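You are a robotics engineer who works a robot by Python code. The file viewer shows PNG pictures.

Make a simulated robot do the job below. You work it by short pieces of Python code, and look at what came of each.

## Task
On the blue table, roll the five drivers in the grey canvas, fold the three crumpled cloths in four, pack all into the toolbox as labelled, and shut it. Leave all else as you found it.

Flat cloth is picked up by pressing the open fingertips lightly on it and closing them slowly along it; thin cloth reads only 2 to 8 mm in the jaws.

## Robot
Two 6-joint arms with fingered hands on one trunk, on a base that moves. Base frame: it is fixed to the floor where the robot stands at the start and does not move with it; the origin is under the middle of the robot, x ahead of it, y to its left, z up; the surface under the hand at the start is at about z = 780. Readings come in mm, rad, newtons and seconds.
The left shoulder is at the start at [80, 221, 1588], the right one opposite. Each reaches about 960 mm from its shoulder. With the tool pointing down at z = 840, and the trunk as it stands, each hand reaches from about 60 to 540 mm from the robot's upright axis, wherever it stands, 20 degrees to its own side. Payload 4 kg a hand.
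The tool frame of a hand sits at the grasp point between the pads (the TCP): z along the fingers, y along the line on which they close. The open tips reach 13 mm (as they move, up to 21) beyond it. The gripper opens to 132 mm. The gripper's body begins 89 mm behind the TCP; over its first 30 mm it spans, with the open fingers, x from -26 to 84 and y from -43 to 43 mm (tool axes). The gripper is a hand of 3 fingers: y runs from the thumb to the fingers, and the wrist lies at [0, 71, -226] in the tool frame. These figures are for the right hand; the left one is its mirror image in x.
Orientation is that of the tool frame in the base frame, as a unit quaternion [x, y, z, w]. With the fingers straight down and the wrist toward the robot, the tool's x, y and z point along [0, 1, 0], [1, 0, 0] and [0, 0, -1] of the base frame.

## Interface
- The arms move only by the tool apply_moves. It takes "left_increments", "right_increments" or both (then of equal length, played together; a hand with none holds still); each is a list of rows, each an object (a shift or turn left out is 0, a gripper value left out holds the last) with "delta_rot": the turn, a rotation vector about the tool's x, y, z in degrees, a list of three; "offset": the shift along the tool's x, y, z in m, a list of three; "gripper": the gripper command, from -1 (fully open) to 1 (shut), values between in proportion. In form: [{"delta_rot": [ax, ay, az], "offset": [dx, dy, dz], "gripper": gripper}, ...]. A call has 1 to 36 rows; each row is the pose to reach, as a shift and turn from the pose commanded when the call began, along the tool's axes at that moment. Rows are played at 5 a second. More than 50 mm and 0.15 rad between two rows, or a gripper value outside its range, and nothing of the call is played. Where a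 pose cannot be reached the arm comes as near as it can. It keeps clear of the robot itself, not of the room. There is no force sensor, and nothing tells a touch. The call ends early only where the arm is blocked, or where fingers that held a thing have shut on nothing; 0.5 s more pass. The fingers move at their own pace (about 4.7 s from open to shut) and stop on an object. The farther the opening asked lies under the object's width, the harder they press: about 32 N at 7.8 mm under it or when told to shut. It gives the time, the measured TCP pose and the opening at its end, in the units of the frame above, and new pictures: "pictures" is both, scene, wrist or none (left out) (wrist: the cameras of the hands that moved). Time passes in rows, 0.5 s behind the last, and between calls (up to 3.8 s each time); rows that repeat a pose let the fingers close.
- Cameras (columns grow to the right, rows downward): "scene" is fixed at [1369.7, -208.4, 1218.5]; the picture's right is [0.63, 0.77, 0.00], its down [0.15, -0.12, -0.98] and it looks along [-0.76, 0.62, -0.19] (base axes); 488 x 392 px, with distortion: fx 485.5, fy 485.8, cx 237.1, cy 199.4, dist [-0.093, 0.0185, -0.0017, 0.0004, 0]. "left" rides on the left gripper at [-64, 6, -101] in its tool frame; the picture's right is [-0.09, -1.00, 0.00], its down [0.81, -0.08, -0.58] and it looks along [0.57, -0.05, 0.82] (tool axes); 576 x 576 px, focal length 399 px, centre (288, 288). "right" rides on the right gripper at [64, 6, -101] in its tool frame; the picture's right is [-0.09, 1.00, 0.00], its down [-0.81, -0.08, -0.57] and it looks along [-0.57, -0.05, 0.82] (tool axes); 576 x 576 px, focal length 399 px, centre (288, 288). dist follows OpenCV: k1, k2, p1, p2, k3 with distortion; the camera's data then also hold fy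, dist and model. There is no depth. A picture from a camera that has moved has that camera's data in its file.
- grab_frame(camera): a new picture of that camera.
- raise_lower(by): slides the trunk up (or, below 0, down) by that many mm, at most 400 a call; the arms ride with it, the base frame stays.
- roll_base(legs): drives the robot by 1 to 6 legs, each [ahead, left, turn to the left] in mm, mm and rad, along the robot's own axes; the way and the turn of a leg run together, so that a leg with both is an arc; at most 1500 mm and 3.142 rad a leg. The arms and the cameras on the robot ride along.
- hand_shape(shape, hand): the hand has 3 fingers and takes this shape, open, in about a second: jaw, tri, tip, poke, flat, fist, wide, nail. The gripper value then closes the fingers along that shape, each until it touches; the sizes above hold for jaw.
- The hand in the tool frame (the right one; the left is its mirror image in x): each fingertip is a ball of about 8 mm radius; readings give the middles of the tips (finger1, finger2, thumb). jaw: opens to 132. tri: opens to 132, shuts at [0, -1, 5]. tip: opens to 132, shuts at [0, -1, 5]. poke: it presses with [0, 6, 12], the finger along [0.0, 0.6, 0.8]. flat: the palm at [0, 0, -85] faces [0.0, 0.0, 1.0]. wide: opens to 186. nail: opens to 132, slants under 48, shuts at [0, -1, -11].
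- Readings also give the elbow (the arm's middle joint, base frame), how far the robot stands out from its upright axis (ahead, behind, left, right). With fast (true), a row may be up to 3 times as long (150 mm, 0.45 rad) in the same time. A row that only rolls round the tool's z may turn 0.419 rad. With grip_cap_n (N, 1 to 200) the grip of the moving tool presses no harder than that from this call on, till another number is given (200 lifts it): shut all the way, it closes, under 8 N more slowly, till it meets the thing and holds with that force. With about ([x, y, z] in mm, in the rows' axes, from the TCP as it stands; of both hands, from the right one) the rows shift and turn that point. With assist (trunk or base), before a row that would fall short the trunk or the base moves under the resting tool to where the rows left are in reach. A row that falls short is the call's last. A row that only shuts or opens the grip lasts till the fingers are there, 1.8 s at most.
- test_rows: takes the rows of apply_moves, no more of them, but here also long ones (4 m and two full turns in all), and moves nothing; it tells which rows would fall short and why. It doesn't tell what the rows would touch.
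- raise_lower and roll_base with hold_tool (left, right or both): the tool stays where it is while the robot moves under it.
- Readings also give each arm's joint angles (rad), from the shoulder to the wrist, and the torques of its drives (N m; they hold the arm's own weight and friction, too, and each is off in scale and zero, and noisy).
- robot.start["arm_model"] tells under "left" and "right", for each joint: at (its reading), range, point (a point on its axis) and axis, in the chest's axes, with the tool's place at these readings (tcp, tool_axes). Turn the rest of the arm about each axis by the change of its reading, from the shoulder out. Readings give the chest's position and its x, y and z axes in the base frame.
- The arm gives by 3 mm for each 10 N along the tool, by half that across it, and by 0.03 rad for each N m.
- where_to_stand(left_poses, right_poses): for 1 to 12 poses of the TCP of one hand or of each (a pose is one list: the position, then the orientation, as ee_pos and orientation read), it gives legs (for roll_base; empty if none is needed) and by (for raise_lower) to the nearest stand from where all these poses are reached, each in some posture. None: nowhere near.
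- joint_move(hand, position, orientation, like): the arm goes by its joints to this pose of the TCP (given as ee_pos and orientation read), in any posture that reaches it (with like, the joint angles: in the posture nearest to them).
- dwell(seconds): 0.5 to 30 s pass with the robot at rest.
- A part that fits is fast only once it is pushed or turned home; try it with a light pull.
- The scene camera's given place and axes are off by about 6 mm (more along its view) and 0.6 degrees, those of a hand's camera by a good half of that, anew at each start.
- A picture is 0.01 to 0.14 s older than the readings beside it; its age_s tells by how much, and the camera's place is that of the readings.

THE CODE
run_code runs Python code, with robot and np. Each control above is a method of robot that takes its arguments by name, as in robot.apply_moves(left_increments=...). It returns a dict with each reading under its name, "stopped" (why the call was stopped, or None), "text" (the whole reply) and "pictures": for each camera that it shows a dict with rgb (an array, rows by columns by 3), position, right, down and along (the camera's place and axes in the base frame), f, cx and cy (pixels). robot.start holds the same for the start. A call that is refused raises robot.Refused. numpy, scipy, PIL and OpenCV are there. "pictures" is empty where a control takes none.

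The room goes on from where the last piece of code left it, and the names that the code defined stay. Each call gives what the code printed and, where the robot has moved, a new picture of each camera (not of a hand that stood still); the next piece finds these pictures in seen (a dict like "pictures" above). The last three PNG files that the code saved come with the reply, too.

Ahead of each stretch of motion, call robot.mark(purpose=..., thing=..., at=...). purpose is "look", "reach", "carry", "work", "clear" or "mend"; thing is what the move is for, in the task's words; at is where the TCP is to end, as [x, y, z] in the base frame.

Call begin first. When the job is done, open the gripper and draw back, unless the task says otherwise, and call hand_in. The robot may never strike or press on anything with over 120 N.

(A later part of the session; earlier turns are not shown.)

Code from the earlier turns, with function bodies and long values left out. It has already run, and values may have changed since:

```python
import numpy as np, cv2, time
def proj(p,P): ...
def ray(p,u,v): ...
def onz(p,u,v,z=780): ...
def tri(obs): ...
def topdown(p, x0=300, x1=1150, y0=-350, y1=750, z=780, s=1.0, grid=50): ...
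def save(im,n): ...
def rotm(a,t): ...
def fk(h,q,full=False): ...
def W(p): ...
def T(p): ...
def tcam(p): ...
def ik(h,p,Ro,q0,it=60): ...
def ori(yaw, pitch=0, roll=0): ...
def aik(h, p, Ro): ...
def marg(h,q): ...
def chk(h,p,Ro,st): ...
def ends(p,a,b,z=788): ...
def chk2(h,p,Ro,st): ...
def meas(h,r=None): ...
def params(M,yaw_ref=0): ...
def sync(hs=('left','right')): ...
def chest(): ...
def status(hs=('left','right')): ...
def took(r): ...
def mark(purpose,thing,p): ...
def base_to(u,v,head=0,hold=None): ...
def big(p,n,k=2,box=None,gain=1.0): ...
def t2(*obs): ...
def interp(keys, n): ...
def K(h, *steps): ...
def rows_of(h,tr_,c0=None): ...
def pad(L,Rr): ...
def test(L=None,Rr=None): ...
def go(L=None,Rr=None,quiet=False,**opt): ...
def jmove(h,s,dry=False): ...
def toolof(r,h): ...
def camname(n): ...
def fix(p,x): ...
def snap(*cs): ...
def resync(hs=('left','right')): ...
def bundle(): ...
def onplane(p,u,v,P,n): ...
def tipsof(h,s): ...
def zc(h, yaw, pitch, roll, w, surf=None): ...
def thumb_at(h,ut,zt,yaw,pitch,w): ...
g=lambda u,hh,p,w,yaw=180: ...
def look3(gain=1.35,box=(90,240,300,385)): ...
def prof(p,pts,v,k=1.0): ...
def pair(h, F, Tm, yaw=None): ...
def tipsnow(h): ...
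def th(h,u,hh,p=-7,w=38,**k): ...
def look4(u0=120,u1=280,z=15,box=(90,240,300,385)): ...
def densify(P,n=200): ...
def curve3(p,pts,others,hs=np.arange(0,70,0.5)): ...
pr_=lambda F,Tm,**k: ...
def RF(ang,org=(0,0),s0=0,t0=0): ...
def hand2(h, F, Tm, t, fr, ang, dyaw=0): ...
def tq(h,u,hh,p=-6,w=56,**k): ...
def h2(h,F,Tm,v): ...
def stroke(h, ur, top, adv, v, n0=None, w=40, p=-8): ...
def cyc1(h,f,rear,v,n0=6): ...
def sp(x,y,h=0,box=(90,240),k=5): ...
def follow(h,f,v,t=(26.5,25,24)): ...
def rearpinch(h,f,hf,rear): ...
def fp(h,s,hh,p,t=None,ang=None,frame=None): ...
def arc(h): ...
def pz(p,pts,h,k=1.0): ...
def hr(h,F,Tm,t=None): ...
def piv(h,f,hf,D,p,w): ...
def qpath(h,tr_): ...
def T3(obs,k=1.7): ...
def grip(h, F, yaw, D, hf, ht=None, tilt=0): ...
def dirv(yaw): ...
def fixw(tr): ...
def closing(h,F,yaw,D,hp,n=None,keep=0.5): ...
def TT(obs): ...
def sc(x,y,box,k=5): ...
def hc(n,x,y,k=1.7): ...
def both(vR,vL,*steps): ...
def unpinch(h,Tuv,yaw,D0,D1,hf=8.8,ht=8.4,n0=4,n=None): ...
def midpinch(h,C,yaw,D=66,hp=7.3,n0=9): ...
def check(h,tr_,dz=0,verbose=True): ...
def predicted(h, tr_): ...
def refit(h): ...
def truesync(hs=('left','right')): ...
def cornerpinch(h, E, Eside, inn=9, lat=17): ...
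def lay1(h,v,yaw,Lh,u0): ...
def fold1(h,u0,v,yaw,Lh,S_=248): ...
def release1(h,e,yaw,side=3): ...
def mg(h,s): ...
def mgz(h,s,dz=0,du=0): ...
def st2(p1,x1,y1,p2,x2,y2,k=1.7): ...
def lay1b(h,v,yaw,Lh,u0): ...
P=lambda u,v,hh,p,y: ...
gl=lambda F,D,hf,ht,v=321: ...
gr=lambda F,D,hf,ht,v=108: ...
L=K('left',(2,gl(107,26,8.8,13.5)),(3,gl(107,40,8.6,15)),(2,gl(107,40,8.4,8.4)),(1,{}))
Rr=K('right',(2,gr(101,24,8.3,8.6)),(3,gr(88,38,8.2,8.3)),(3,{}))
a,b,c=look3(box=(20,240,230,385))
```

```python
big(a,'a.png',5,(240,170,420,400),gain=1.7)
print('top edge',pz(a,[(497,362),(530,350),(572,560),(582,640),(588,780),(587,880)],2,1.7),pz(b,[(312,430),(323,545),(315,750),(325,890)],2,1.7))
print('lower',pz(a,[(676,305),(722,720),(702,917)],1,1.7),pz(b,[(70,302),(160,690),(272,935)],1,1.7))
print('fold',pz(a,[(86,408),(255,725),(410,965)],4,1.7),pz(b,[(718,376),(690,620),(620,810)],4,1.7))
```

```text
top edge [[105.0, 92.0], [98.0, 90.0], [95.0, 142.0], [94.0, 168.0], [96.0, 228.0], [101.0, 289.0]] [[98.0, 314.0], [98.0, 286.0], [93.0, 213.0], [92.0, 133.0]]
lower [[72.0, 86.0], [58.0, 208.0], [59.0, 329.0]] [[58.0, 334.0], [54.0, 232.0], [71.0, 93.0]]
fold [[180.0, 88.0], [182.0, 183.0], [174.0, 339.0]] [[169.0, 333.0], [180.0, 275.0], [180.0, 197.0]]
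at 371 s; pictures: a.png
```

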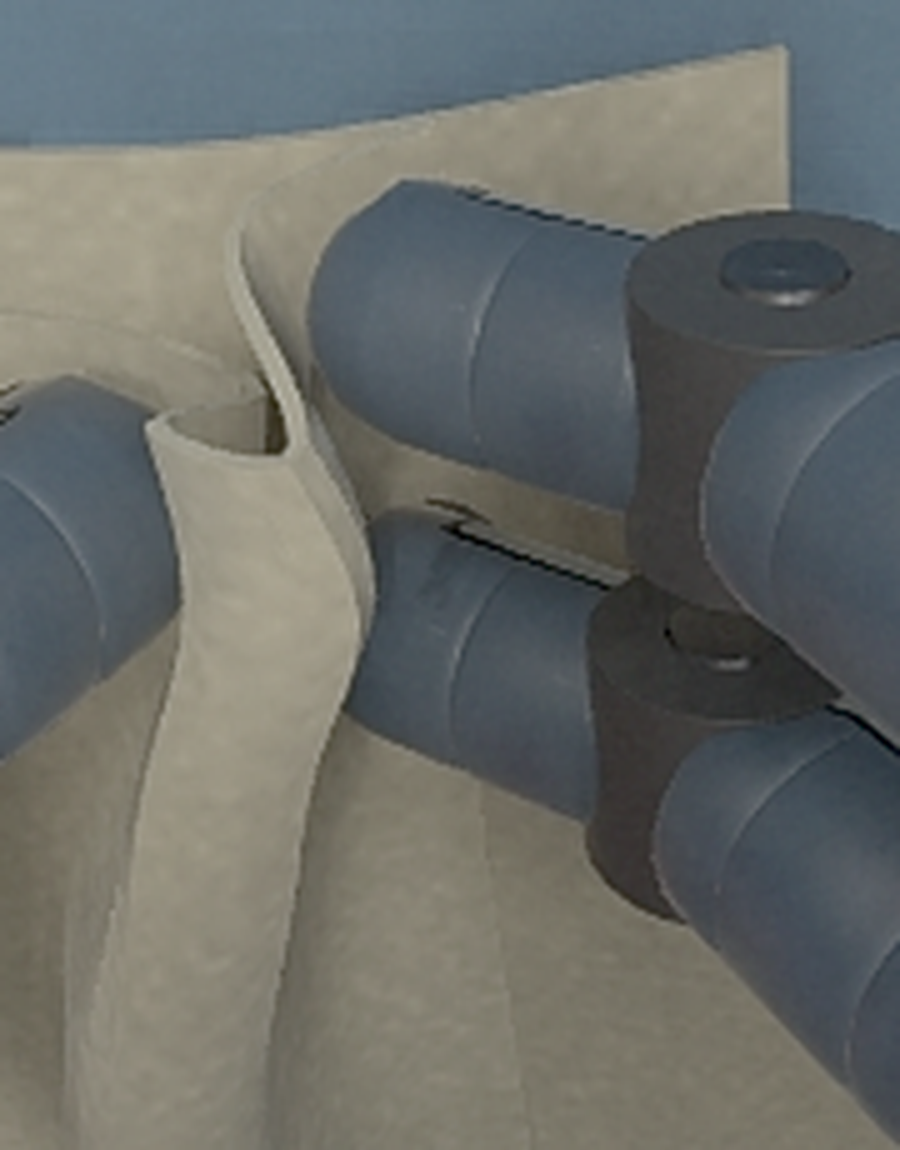

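```python
L=K('left',(1,gl(104,45,9.2,9.1)),(8,gl(68,82,9.0,9.0,322)),(2,{}))
Rr=K('right',(2,gr(88,42,8.9,9.1)),(7,gr(73,72,8.8,9.0,107)),(2,{}))
go(L,Rr)
print(tipsnow('left'),tipsnow('right'))
a,b,c=look3(box=(20,240,230,385))
```

```text
left: 11 rows, step 3 mm 0.002 rad, margin 0.53, dq 0.01, elbow v 514, bad []
right: 11 rows, step 1 mm 0.002 rad, margin 0.16, dq 0.00, elbow v 47, bad []
left: at [109.2 322.9 796. ] ang [-180.    -0.8    0. ] err [0.5 0.9 0.9] [ 0.  -0.1  0. ] w 45.9 (cmd 66) tips [[-12.4, 27.7, 4.1], [12.7, 27.8, 4.3], [-0.2, -30.7, 2.4]]
    q [-0.602, -0.169, 0.0, 1.773, -0.424, -1.052, -2.431] tq [-2.8, 9.04, 0.2, 8.69, -0.23, 0.09, 0.07]
right: at [109.6 105.2 796. ] ang [177.1  -0.6   0.1] err [1.  0.1 1. ] [0.1 0.1 0.1] w 56.3 (cmd 56) tips [[12.4, 35.3, 4.7], [-11.5, 36.0, 5.4], [0.2, -39.0, 3.3]]
    q [-0.182, -0.307, 0.0, 1.89, -0.185, -0.913, -2.847] tq [0.32, 1.06, -0.19, 5.63, 0.02, -0.08, -0.05]
t 374.1 chest [-299.8  281.7 1425.4] stopped None
[[81.4, 335.3, 10.6], [81.3, 310.2, 10.4], [139.9, 323.1, 11.5]] [[73.7, 94.6, 9.9], [74.2, 118.5, 9.3], [148.5, 103.0, 10.6]]
at 374 s; pictures: scene, right, left, a.png, b.png, c.png
```

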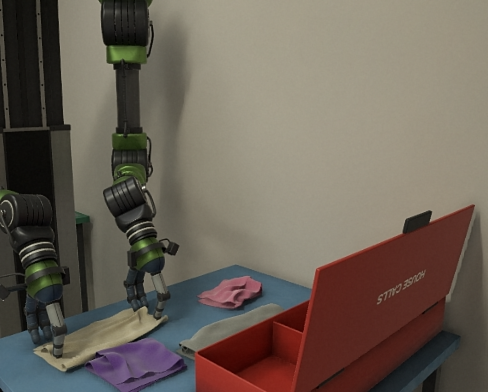

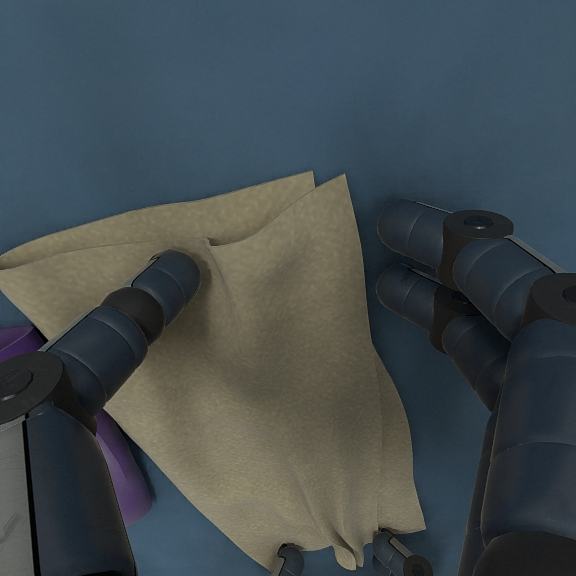

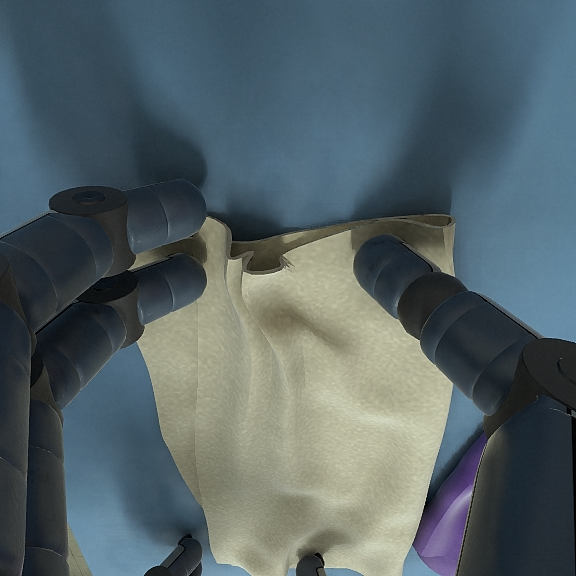

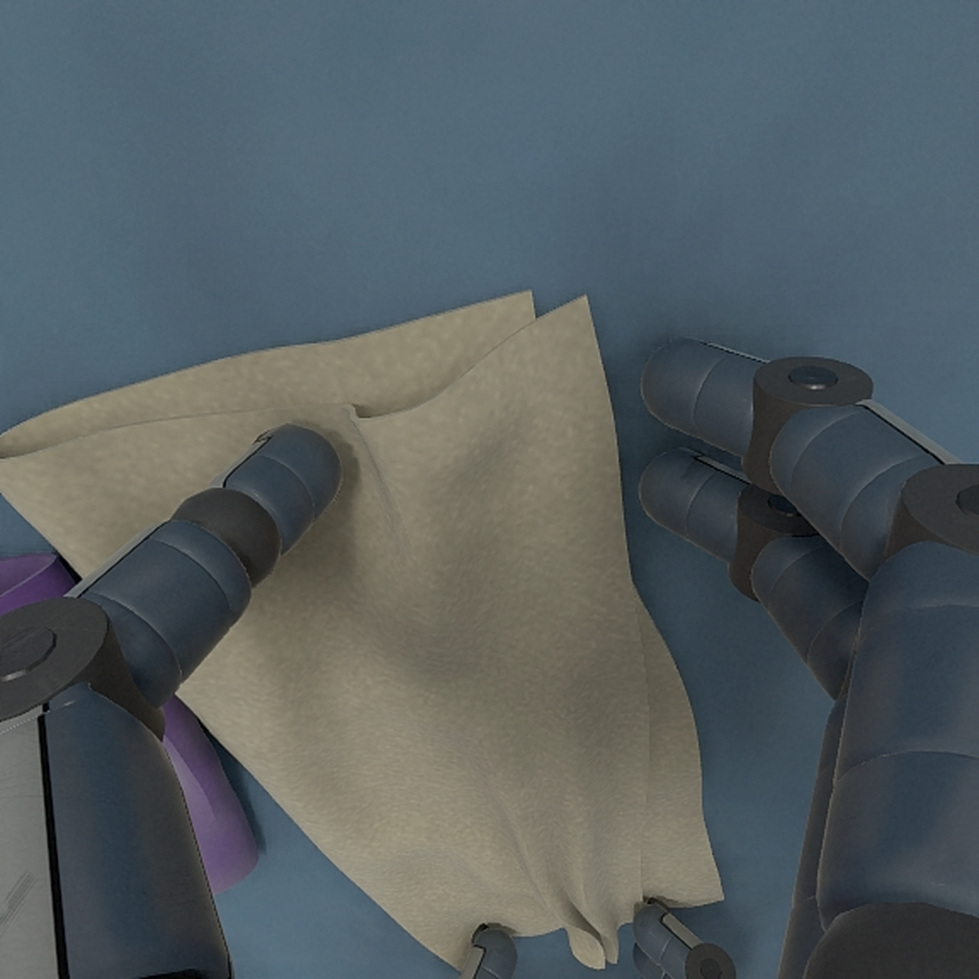

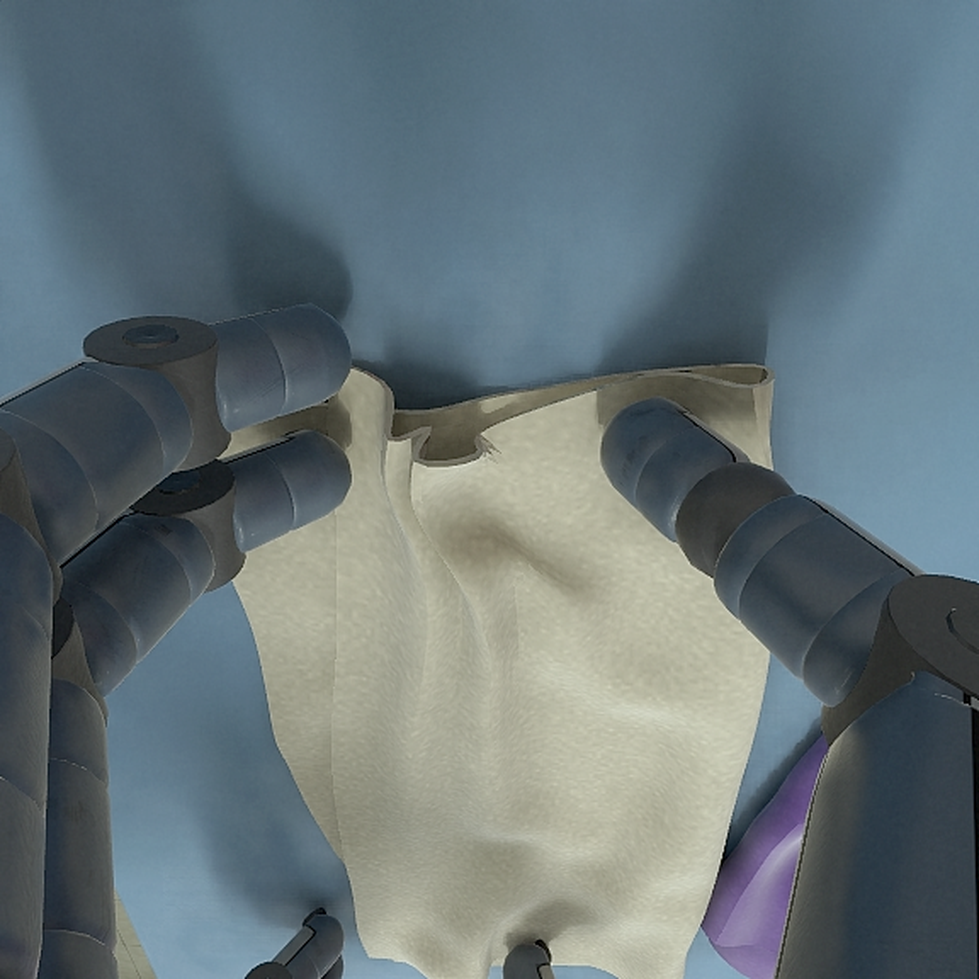

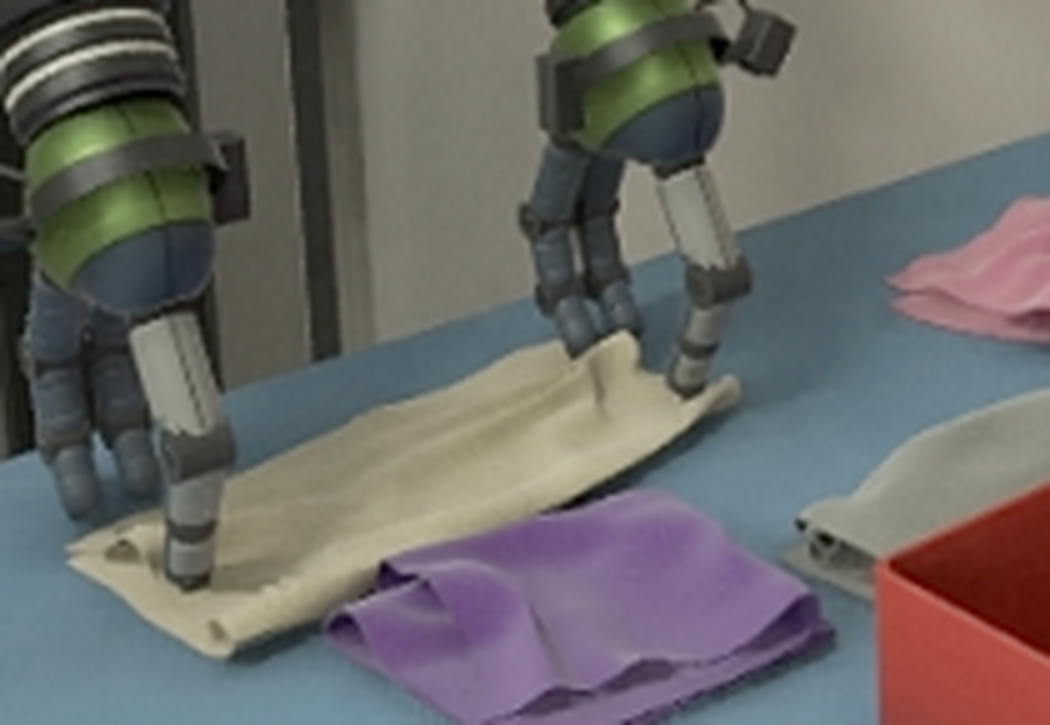

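```python
big(b,'b.png',6,(110,170,310,330),gain=1.5)
print('top edge',pz(a,[(586,294),(625,520),(645,660),(647,800),(645,895)],2,1.7),pz(b,[(328,402),(335,520),(333,700),(345,865),(365,957)],2,1.7))
print('lower',pz(a,[(532,290),(690,700),(723,899)],1,1.7),pz(b,[(235,590),(275,740)],1,1.7))
print('fold',pz(a,[(0,445),(180,695),(330,850),(455,975)],4,1.7),pz(b,[(773,372),(770,660),(730,840),(690,970)],4,1.7))
print('purple',pz(a,[(55,553),(257,860),(215,893)],8,1.7),pz(b,[(825,738),(705,925),(760,975)],8,1.7))
```

```text
top edge [[90.0, 79.0], [85.0, 130.0], [81.0, 176.0], [82.0, 241.0], [83.0, 303.0]] [[83.0, 322.0], [83.0, 295.0], [80.0, 237.0], [81.0, 154.0], [87.0, 86.0]]
lower [[99.0, 78.0], [69.0, 195.0], [55.0, 314.0]] [[60.0, 272.0], [64.0, 217.0]]
fold [[205.0, 91.0], [201.0, 168.0], [184.0, 250.0], [162.0, 355.0]] [[160.0, 337.0], [183.0, 266.0], [197.0, 188.0], [210.0, 96.0]]
purple [[204.0, 116.0], [206.0, 244.0], [227.0, 263.0]] [[203.0, 244.0], [201.0, 142.0], [232.0, 105.0]]
at 374 s; pictures: b.png
```

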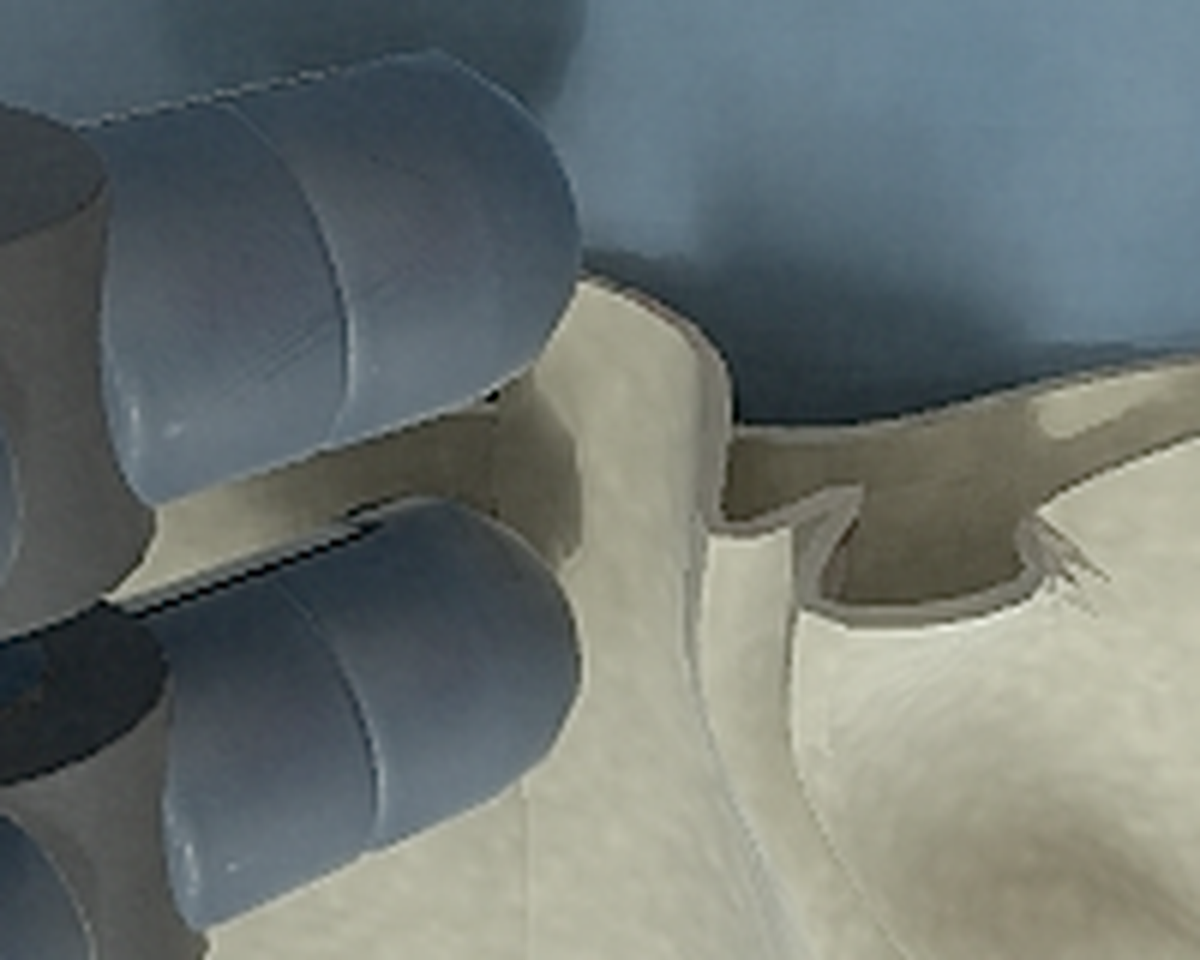

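```python
yw=-170;Tt=np.array([143.,318.])
g=lambda D,hf,ht:grip('left',Tt+dirv(yw)*D,yw,D,hf,ht)
L=K('left',(2,dict(dz=6,w=44)),(3,g(52,14,15)),(2,g(52,8.9,9.1)),(7,g(84,8.9,9.1)),(2,{}))
print(check('left',L))
mark('work','beige cloth',L[-1])
go(L,None)
print(tipsnow('left'),tipsnow('right'))
a,b,c=look3(box=(20,240,230,385))
```

```text
left: 16 rows, step 6 mm 0.084 rad, margin 0.56, dq 0.11, elbow v 514, bad []
True
left: 16 rows, step 6 mm 0.084 rad, margin 0.56, dq 0.11, elbow v 514, bad []
left: at [101.4 310.9 795.8] ang [-169.9   -0.9    0.1] err [0.1 0.3 0.7] [ 0.1 -0.4  0.1] w 46.4 (cmd 68) tips [[-12.4, 27.7, 4.1], [12.7, 27.8, 4.3], [0.0, -32.4, 2.5]]
    q [-0.674, -0.145, 0.0, 1.749, -0.545, -1.171, -2.189] tq [-2.46, 9.82, 0.23, 9.15, -0.25, 0.02, 0.01]
t 378.0 chest [-299.9  281.6 1425.4] stopped None
[[71.9, 318.3, 10.5], [76.2, 293.6, 10.2], [133.3, 316.6, 11.1]] [[73.3, 94.6, 9.8], [73.8, 118.5, 9.1], [146.5, 103.4, 9.9]]
at 378 s; pictures: scene, left, a.png, b.png, c.png
```

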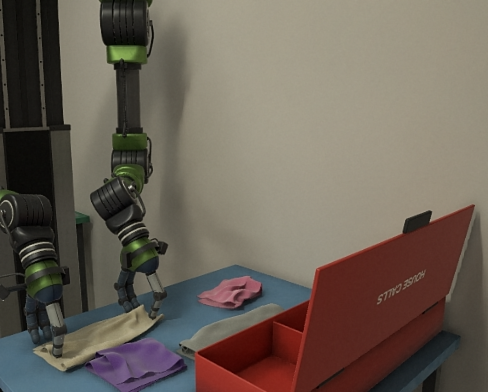

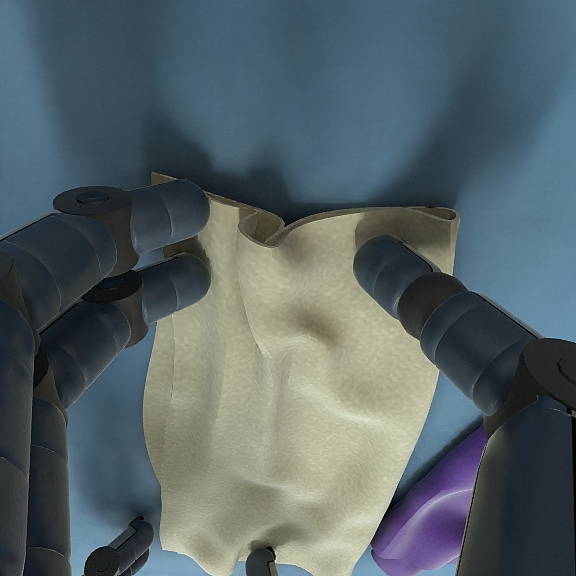

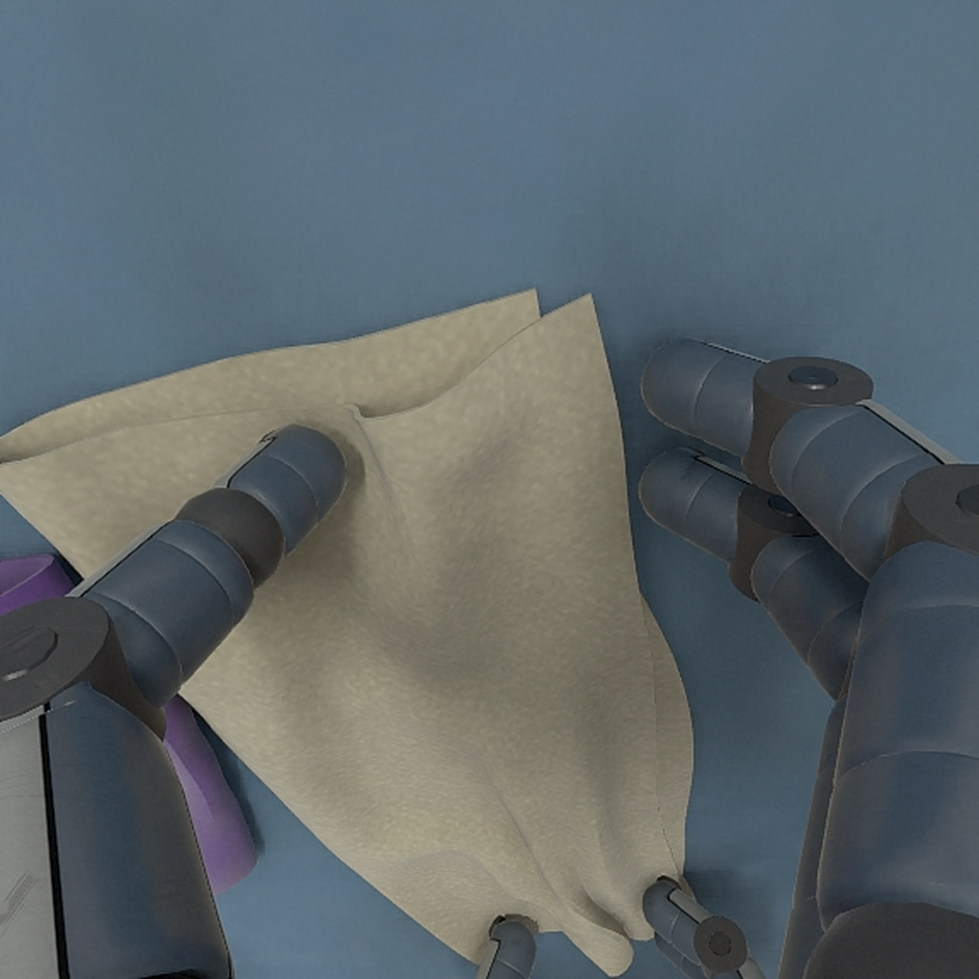

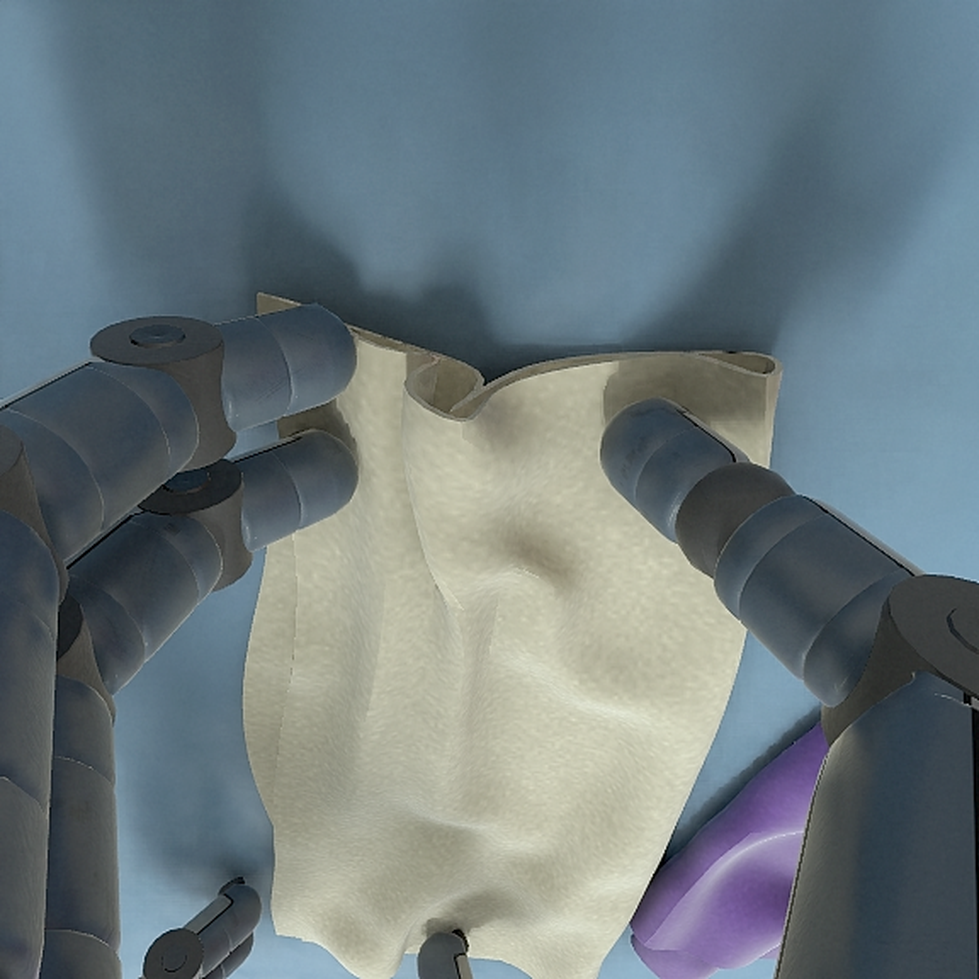

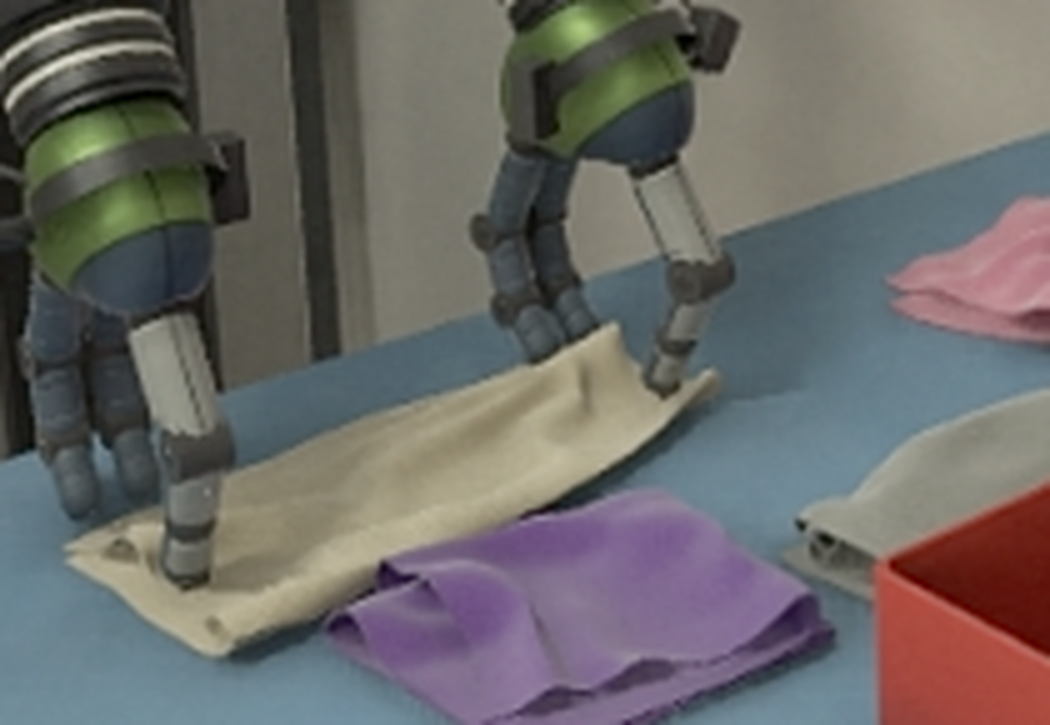

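```python
L=K('left',(2,dict(dz=0.9,du=4,dv=0.7,w=76)),(2,dict(dz=0.3,du=5,dv=0.9,w=86)),(4,{}))
go(L,None)
print(tipsnow('left'),tipsnow('right'))
a,b,c=look3(box=(20,240,230,385))
```

```text
left: 8 rows, step 3 mm 0.000 rad, margin 0.79, dq 0.01, elbow v 510, bad []
left: at [110.8 312.2 797.1] ang [-169.9   -0.9    0.1] err [ 0.5 -0.   0.8] [ 0.1 -0.4  0.1] w 87.0 (cmd 86) tips [[-12.0, 51.0, 6.1], [12.1, 50.9, 5.5], [-0.2, -53.1, 3.7]]
    q [-0.653, -0.127, 0.0, 1.737, -0.534, -1.166, -2.21] tq [-2.56, 9.96, 0.48, 9.49, -0.4, 0.21, 0.03]
t 380.2 chest [-299.9  281.6 1425.4] stopped None
[[58.4, 315.1, 10.1], [62.8, 291.4, 10.6], [163.0, 321.8, 10.9]] [[73.4, 94.5, 10.1], [73.9, 118.4, 9.4], [145.8, 103.6, 9.6]]
at 380 s; pictures: scene, left, a.png, b.png, c.png
```

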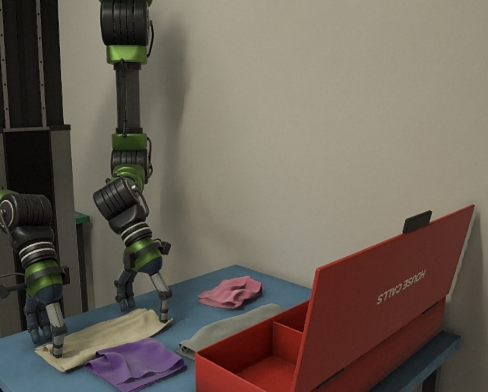

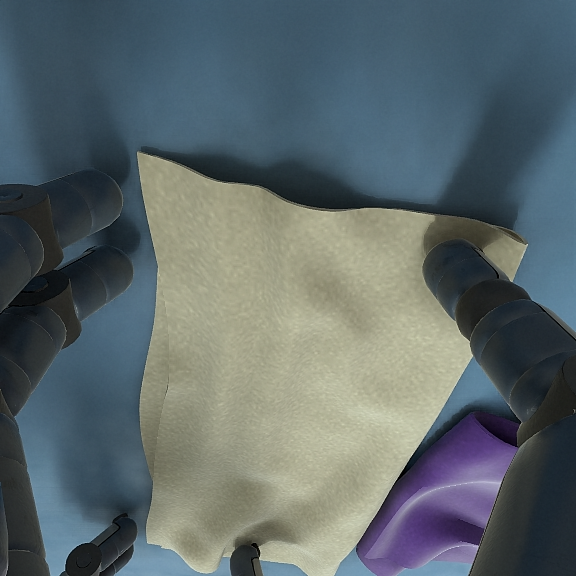

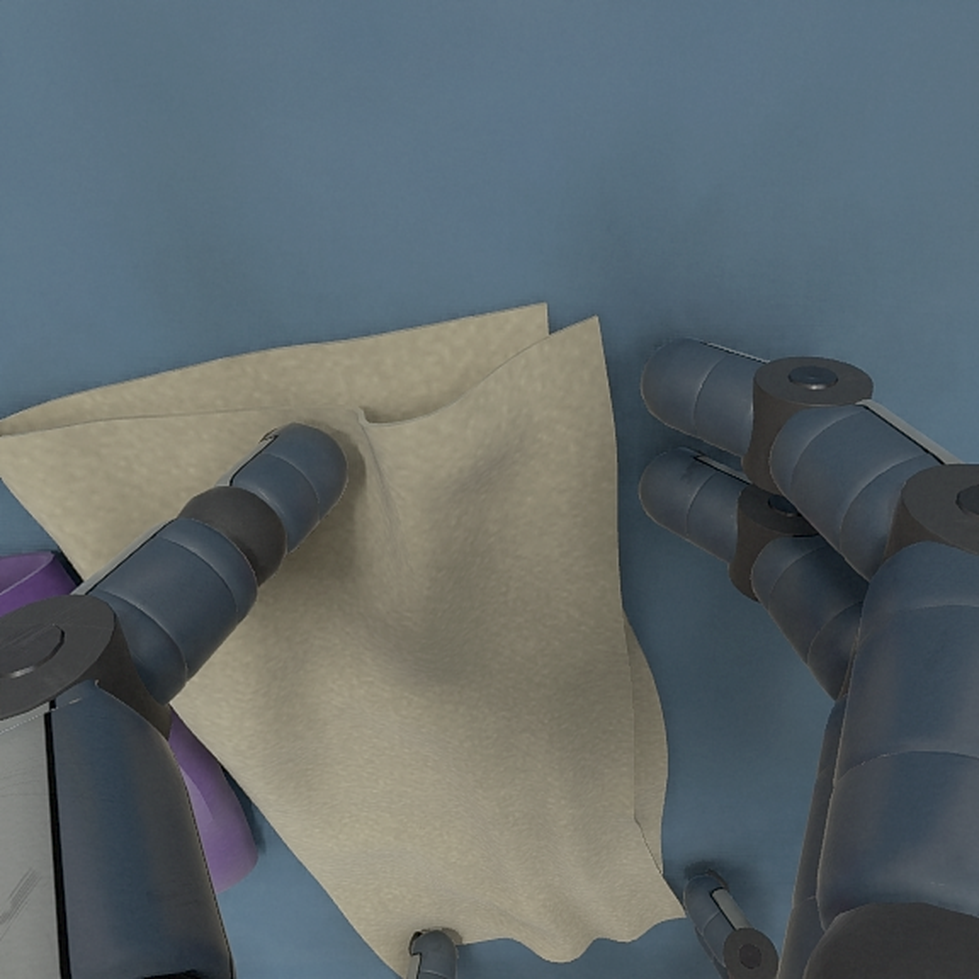

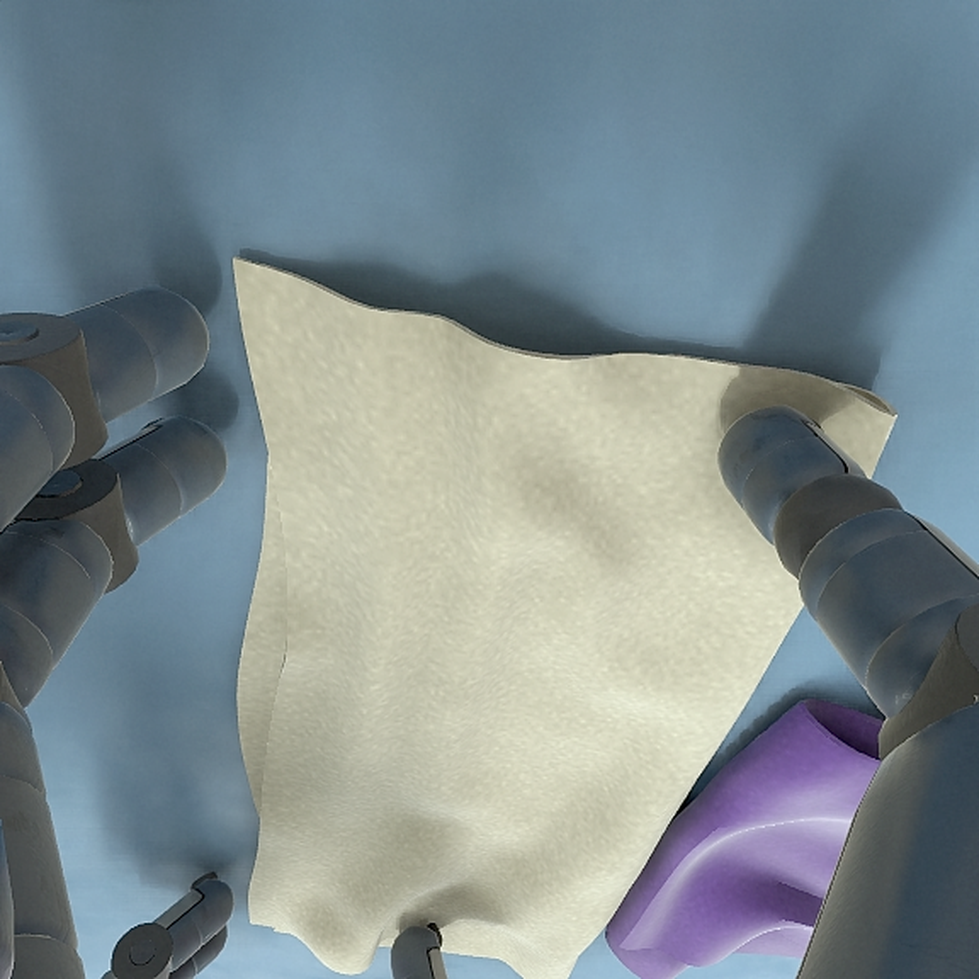

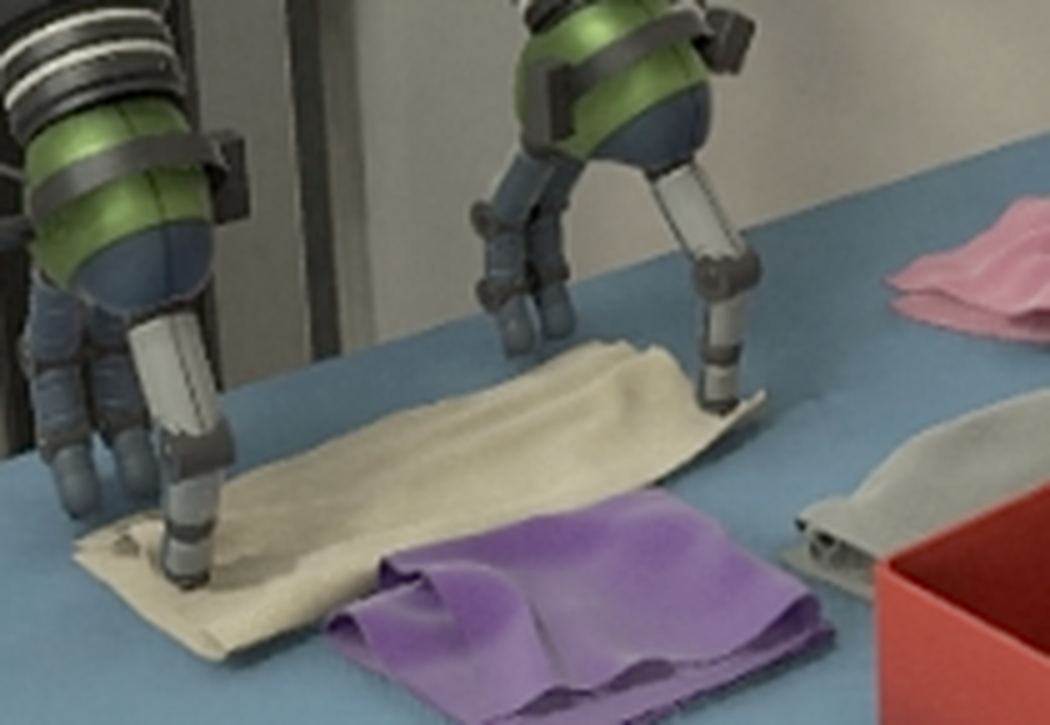

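```python
print('top edge',pz(a,[(598,316),(617,480),(623,610),(633,800),(685,916)],2,1.7),pz(b,[(233,258),(268,455),(287,650),(260,820),(250,922)],3,1.7))
print('lower',pz(a,[(547,303),(667,750),(662,875)],1,1.7),pz(b,[(237,700),(242,250)],1,1.7))
print('fold',pz(a,[(0,425),(172,705),(300,860),(400,970)],4,1.7),pz(b,[(897,413),(803,605),(690,800),(575,970)],4,1.7))
```

```text
top edge [[88.0, 84.0], [86.0, 119.0], [86.0, 157.0], [86.0, 240.0], [68.0, 323.0]] [[66.0, 329.0], [75.0, 292.0], [84.0, 239.0], [84.0, 162.0], [86.0, 93.0]]
lower [[97.0, 80.0], [75.0, 217.0], [77.0, 292.0]] [[73.0, 214.0], [67.0, 330.0]]
fold [[202.0, 87.0], [204.0, 172.0], [196.0, 254.0], [183.0, 346.0]] [[184.0, 334.0], [192.0, 286.0], [201.0, 210.0], [208.0, 92.0]]
at 380 s; pictures: none, as the robot has not moved
```

```python
Cm=np.array([138,204.]);yw=95
st=midpinch('right',Cm,yw,68,7.6,13)
Rr=K('right',(2,dict(dz=18,w=46)),(14,st[0][1]))
L=K('left',(2,dict(dz=20)),(11,dict(p=[170,440,915],yaw=-170,pitch=0,w=50)))
print(check('left',L),check('right',Rr))
mark('reach','beige cloth',Rr[-1])
go(L,Rr)
a,b,c=look3(box=(20,240,230,385))
```

```text
left: 13 rows, step 21 mm 0.001 rad, margin 0.24, dq 0.06, elbow v 508, bad []
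right: 16 rows, step 11 mm 0.146 rad, margin 0.10, dq 0.17, elbow v 96, bad []
True True
left: 16 rows, step 21 mm 0.001 rad, margin 0.24, dq 0.06, elbow v 508, bad []
right: 16 rows, step 11 mm 0.146 rad, margin 0.10, dq 0.17, elbow v 96, bad []
left: at [170.4 439.5 915.3] ang [-169.9   -0.2    0.1] err [ 0.4 -0.5  0.3] [ 0.1 -0.2  0.2] w 50.0 (cmd 50) tips [[-11.5, 34.0, 5.0], [12.2, 33.1, 5.6], [0.4, -34.1, 3.5]]
    q [-0.232, -0.105, 0.0, 2.061, -0.267, -1.311, -2.751] tq [-3.04, 10.26, 0.1, 10.03, -0.37, 0.33, 0.06]
right: at [138.2 204.2 816. ] ang [95.1  0.   0.7] err [ 0.3 -0.2 -0.1] [ 0.1  0.1 -0.2] w 50.3 (cmd 52) tips [[12.6, 34.1, 4.4], [-12.4, 33.4, 6.1], [0.3, -34.0, 4.2]]
    q [-0.539, 0.073, 0.0, 1.576, -0.651, -1.909, -1.26] tq [0.91, 8.09, 0.34, 6.78, -0.15, -0.3, -0.02]
t 384.5 chest [-298.6  282.2 1425.4] stopped None
at 384 s; pictures: scene, right, left, a.png, b.png, c.png
```

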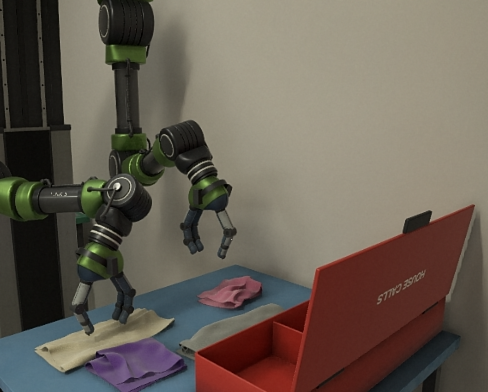

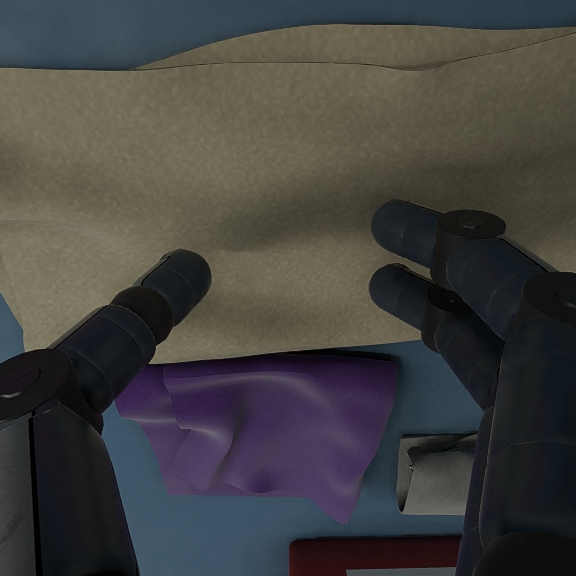

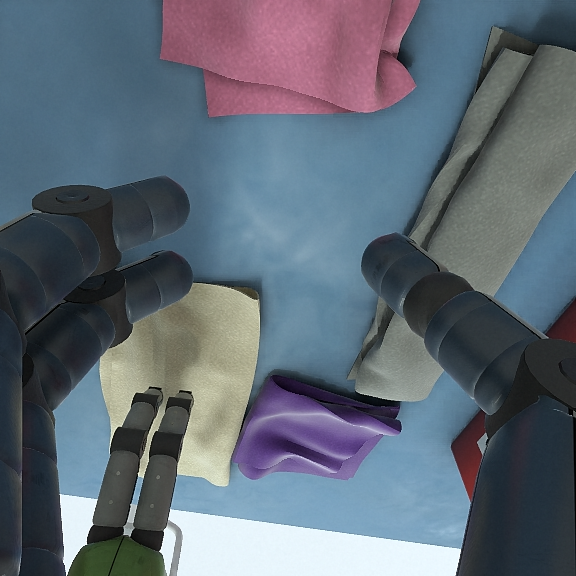

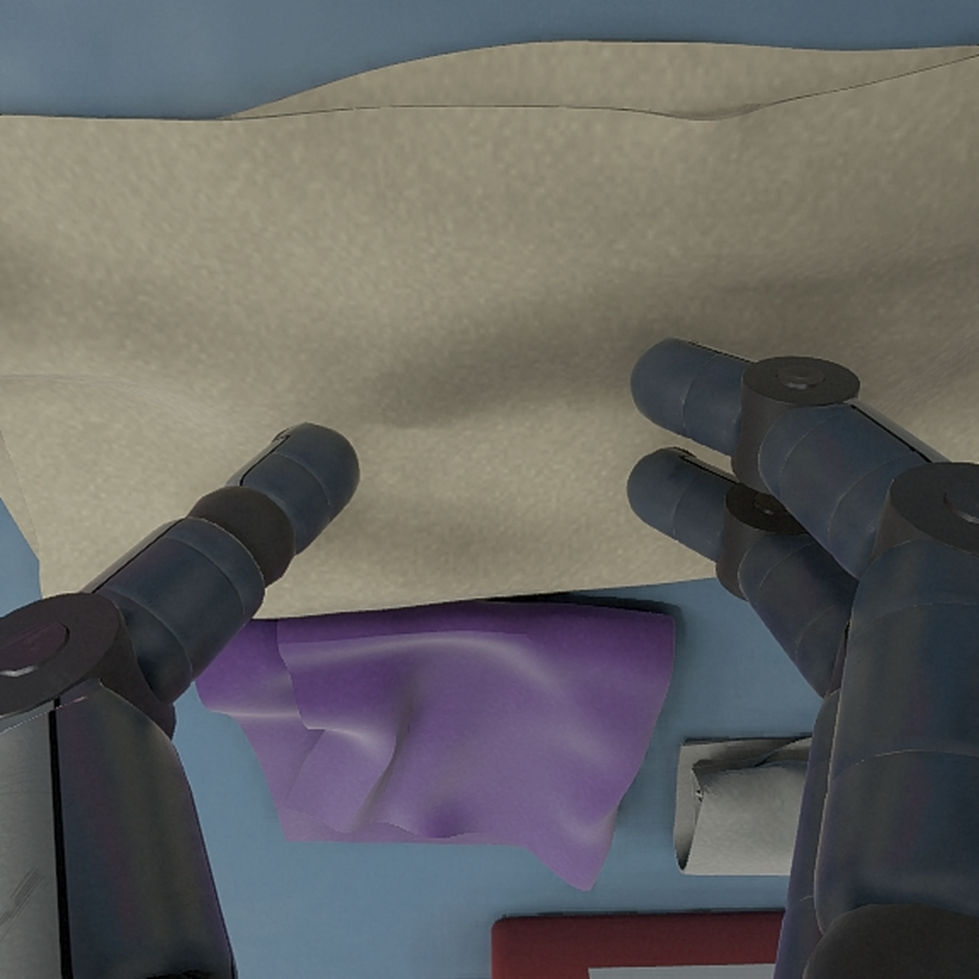

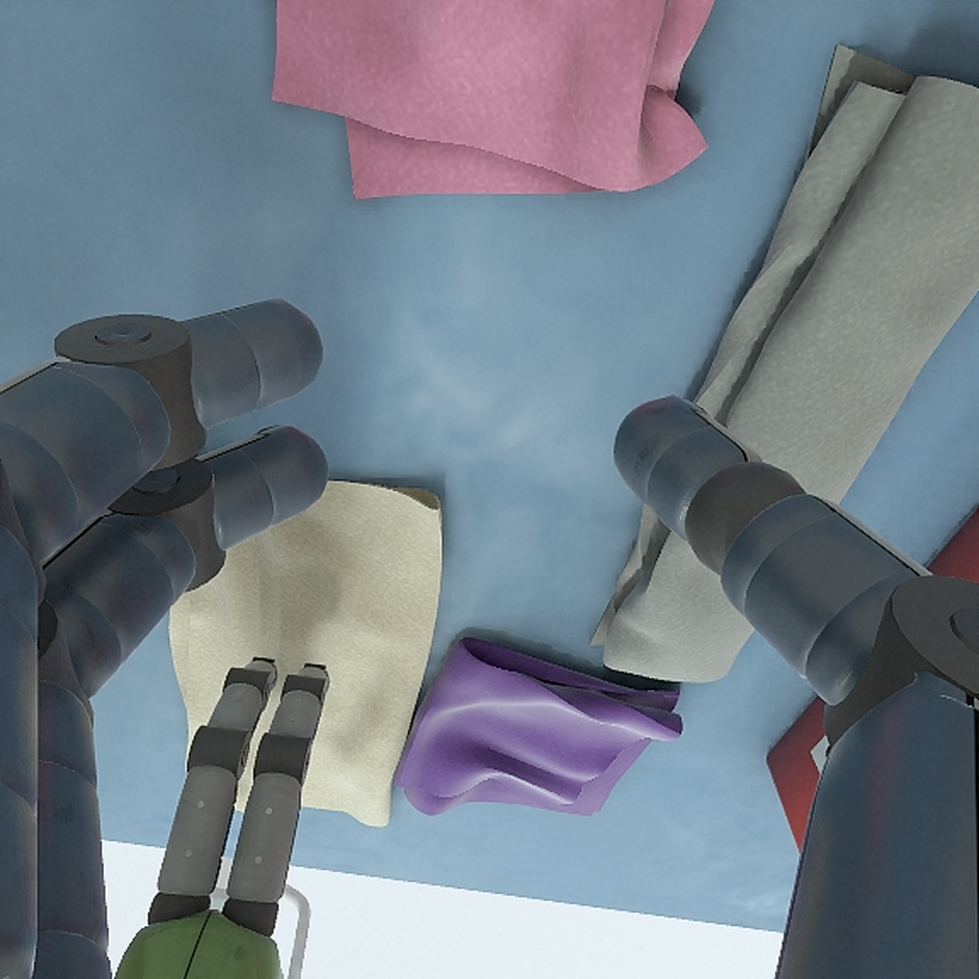

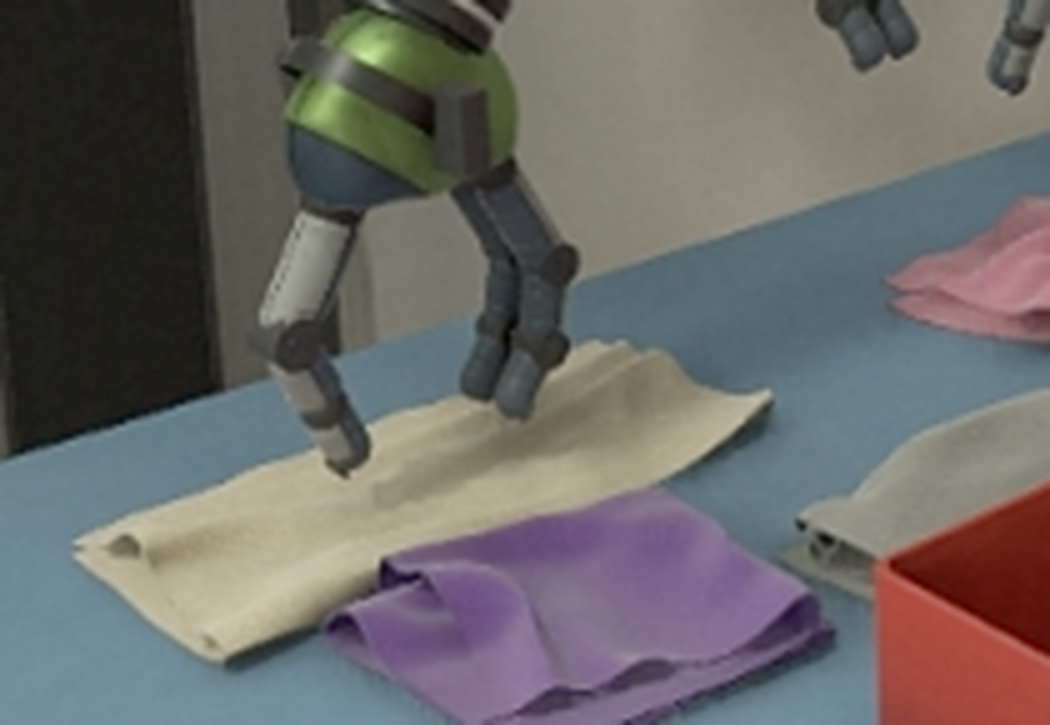

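```python
Rr=fixw(K('right',*st[1:]))
mark('work','beige cloth',Rr[-1])
go(None,Rr,grip_cap_n=25)
print(tipsnow('right'))
a,b,c=look3(box=(20,240,230,385))
```

```text
right: 16 rows, step 10 mm 0.004 rad, margin 0.12, dq 0.03, elbow v 96, bad []
right: at [138.2 204.6 794.1] ang [94.9 -0.1  2.8] err [0.2 0.4 0.5] [-0.   0.1  0.3] w 12.6 (cmd 0) tips [[12.4, 8.7, 2.9], [-12.2, 9.2, 2.9], [-0.2, -6.9, 0.4]]
    q [-0.524, 0.07, 0.0, 1.524, -0.609, -1.845, -1.227] tq [-0.3, 7.01, -0.96, 5.48, -0.09, -0.26, -0.08]
t 388.3 chest [-298.9  282.1 1425.4] stopped None
[[125.1, 212.3, 9.9], [149.5, 214.9, 10.0], [139.0, 197.7, 11.7]]
at 388 s; pictures: scene, right, a.png, b.png, c.png
```

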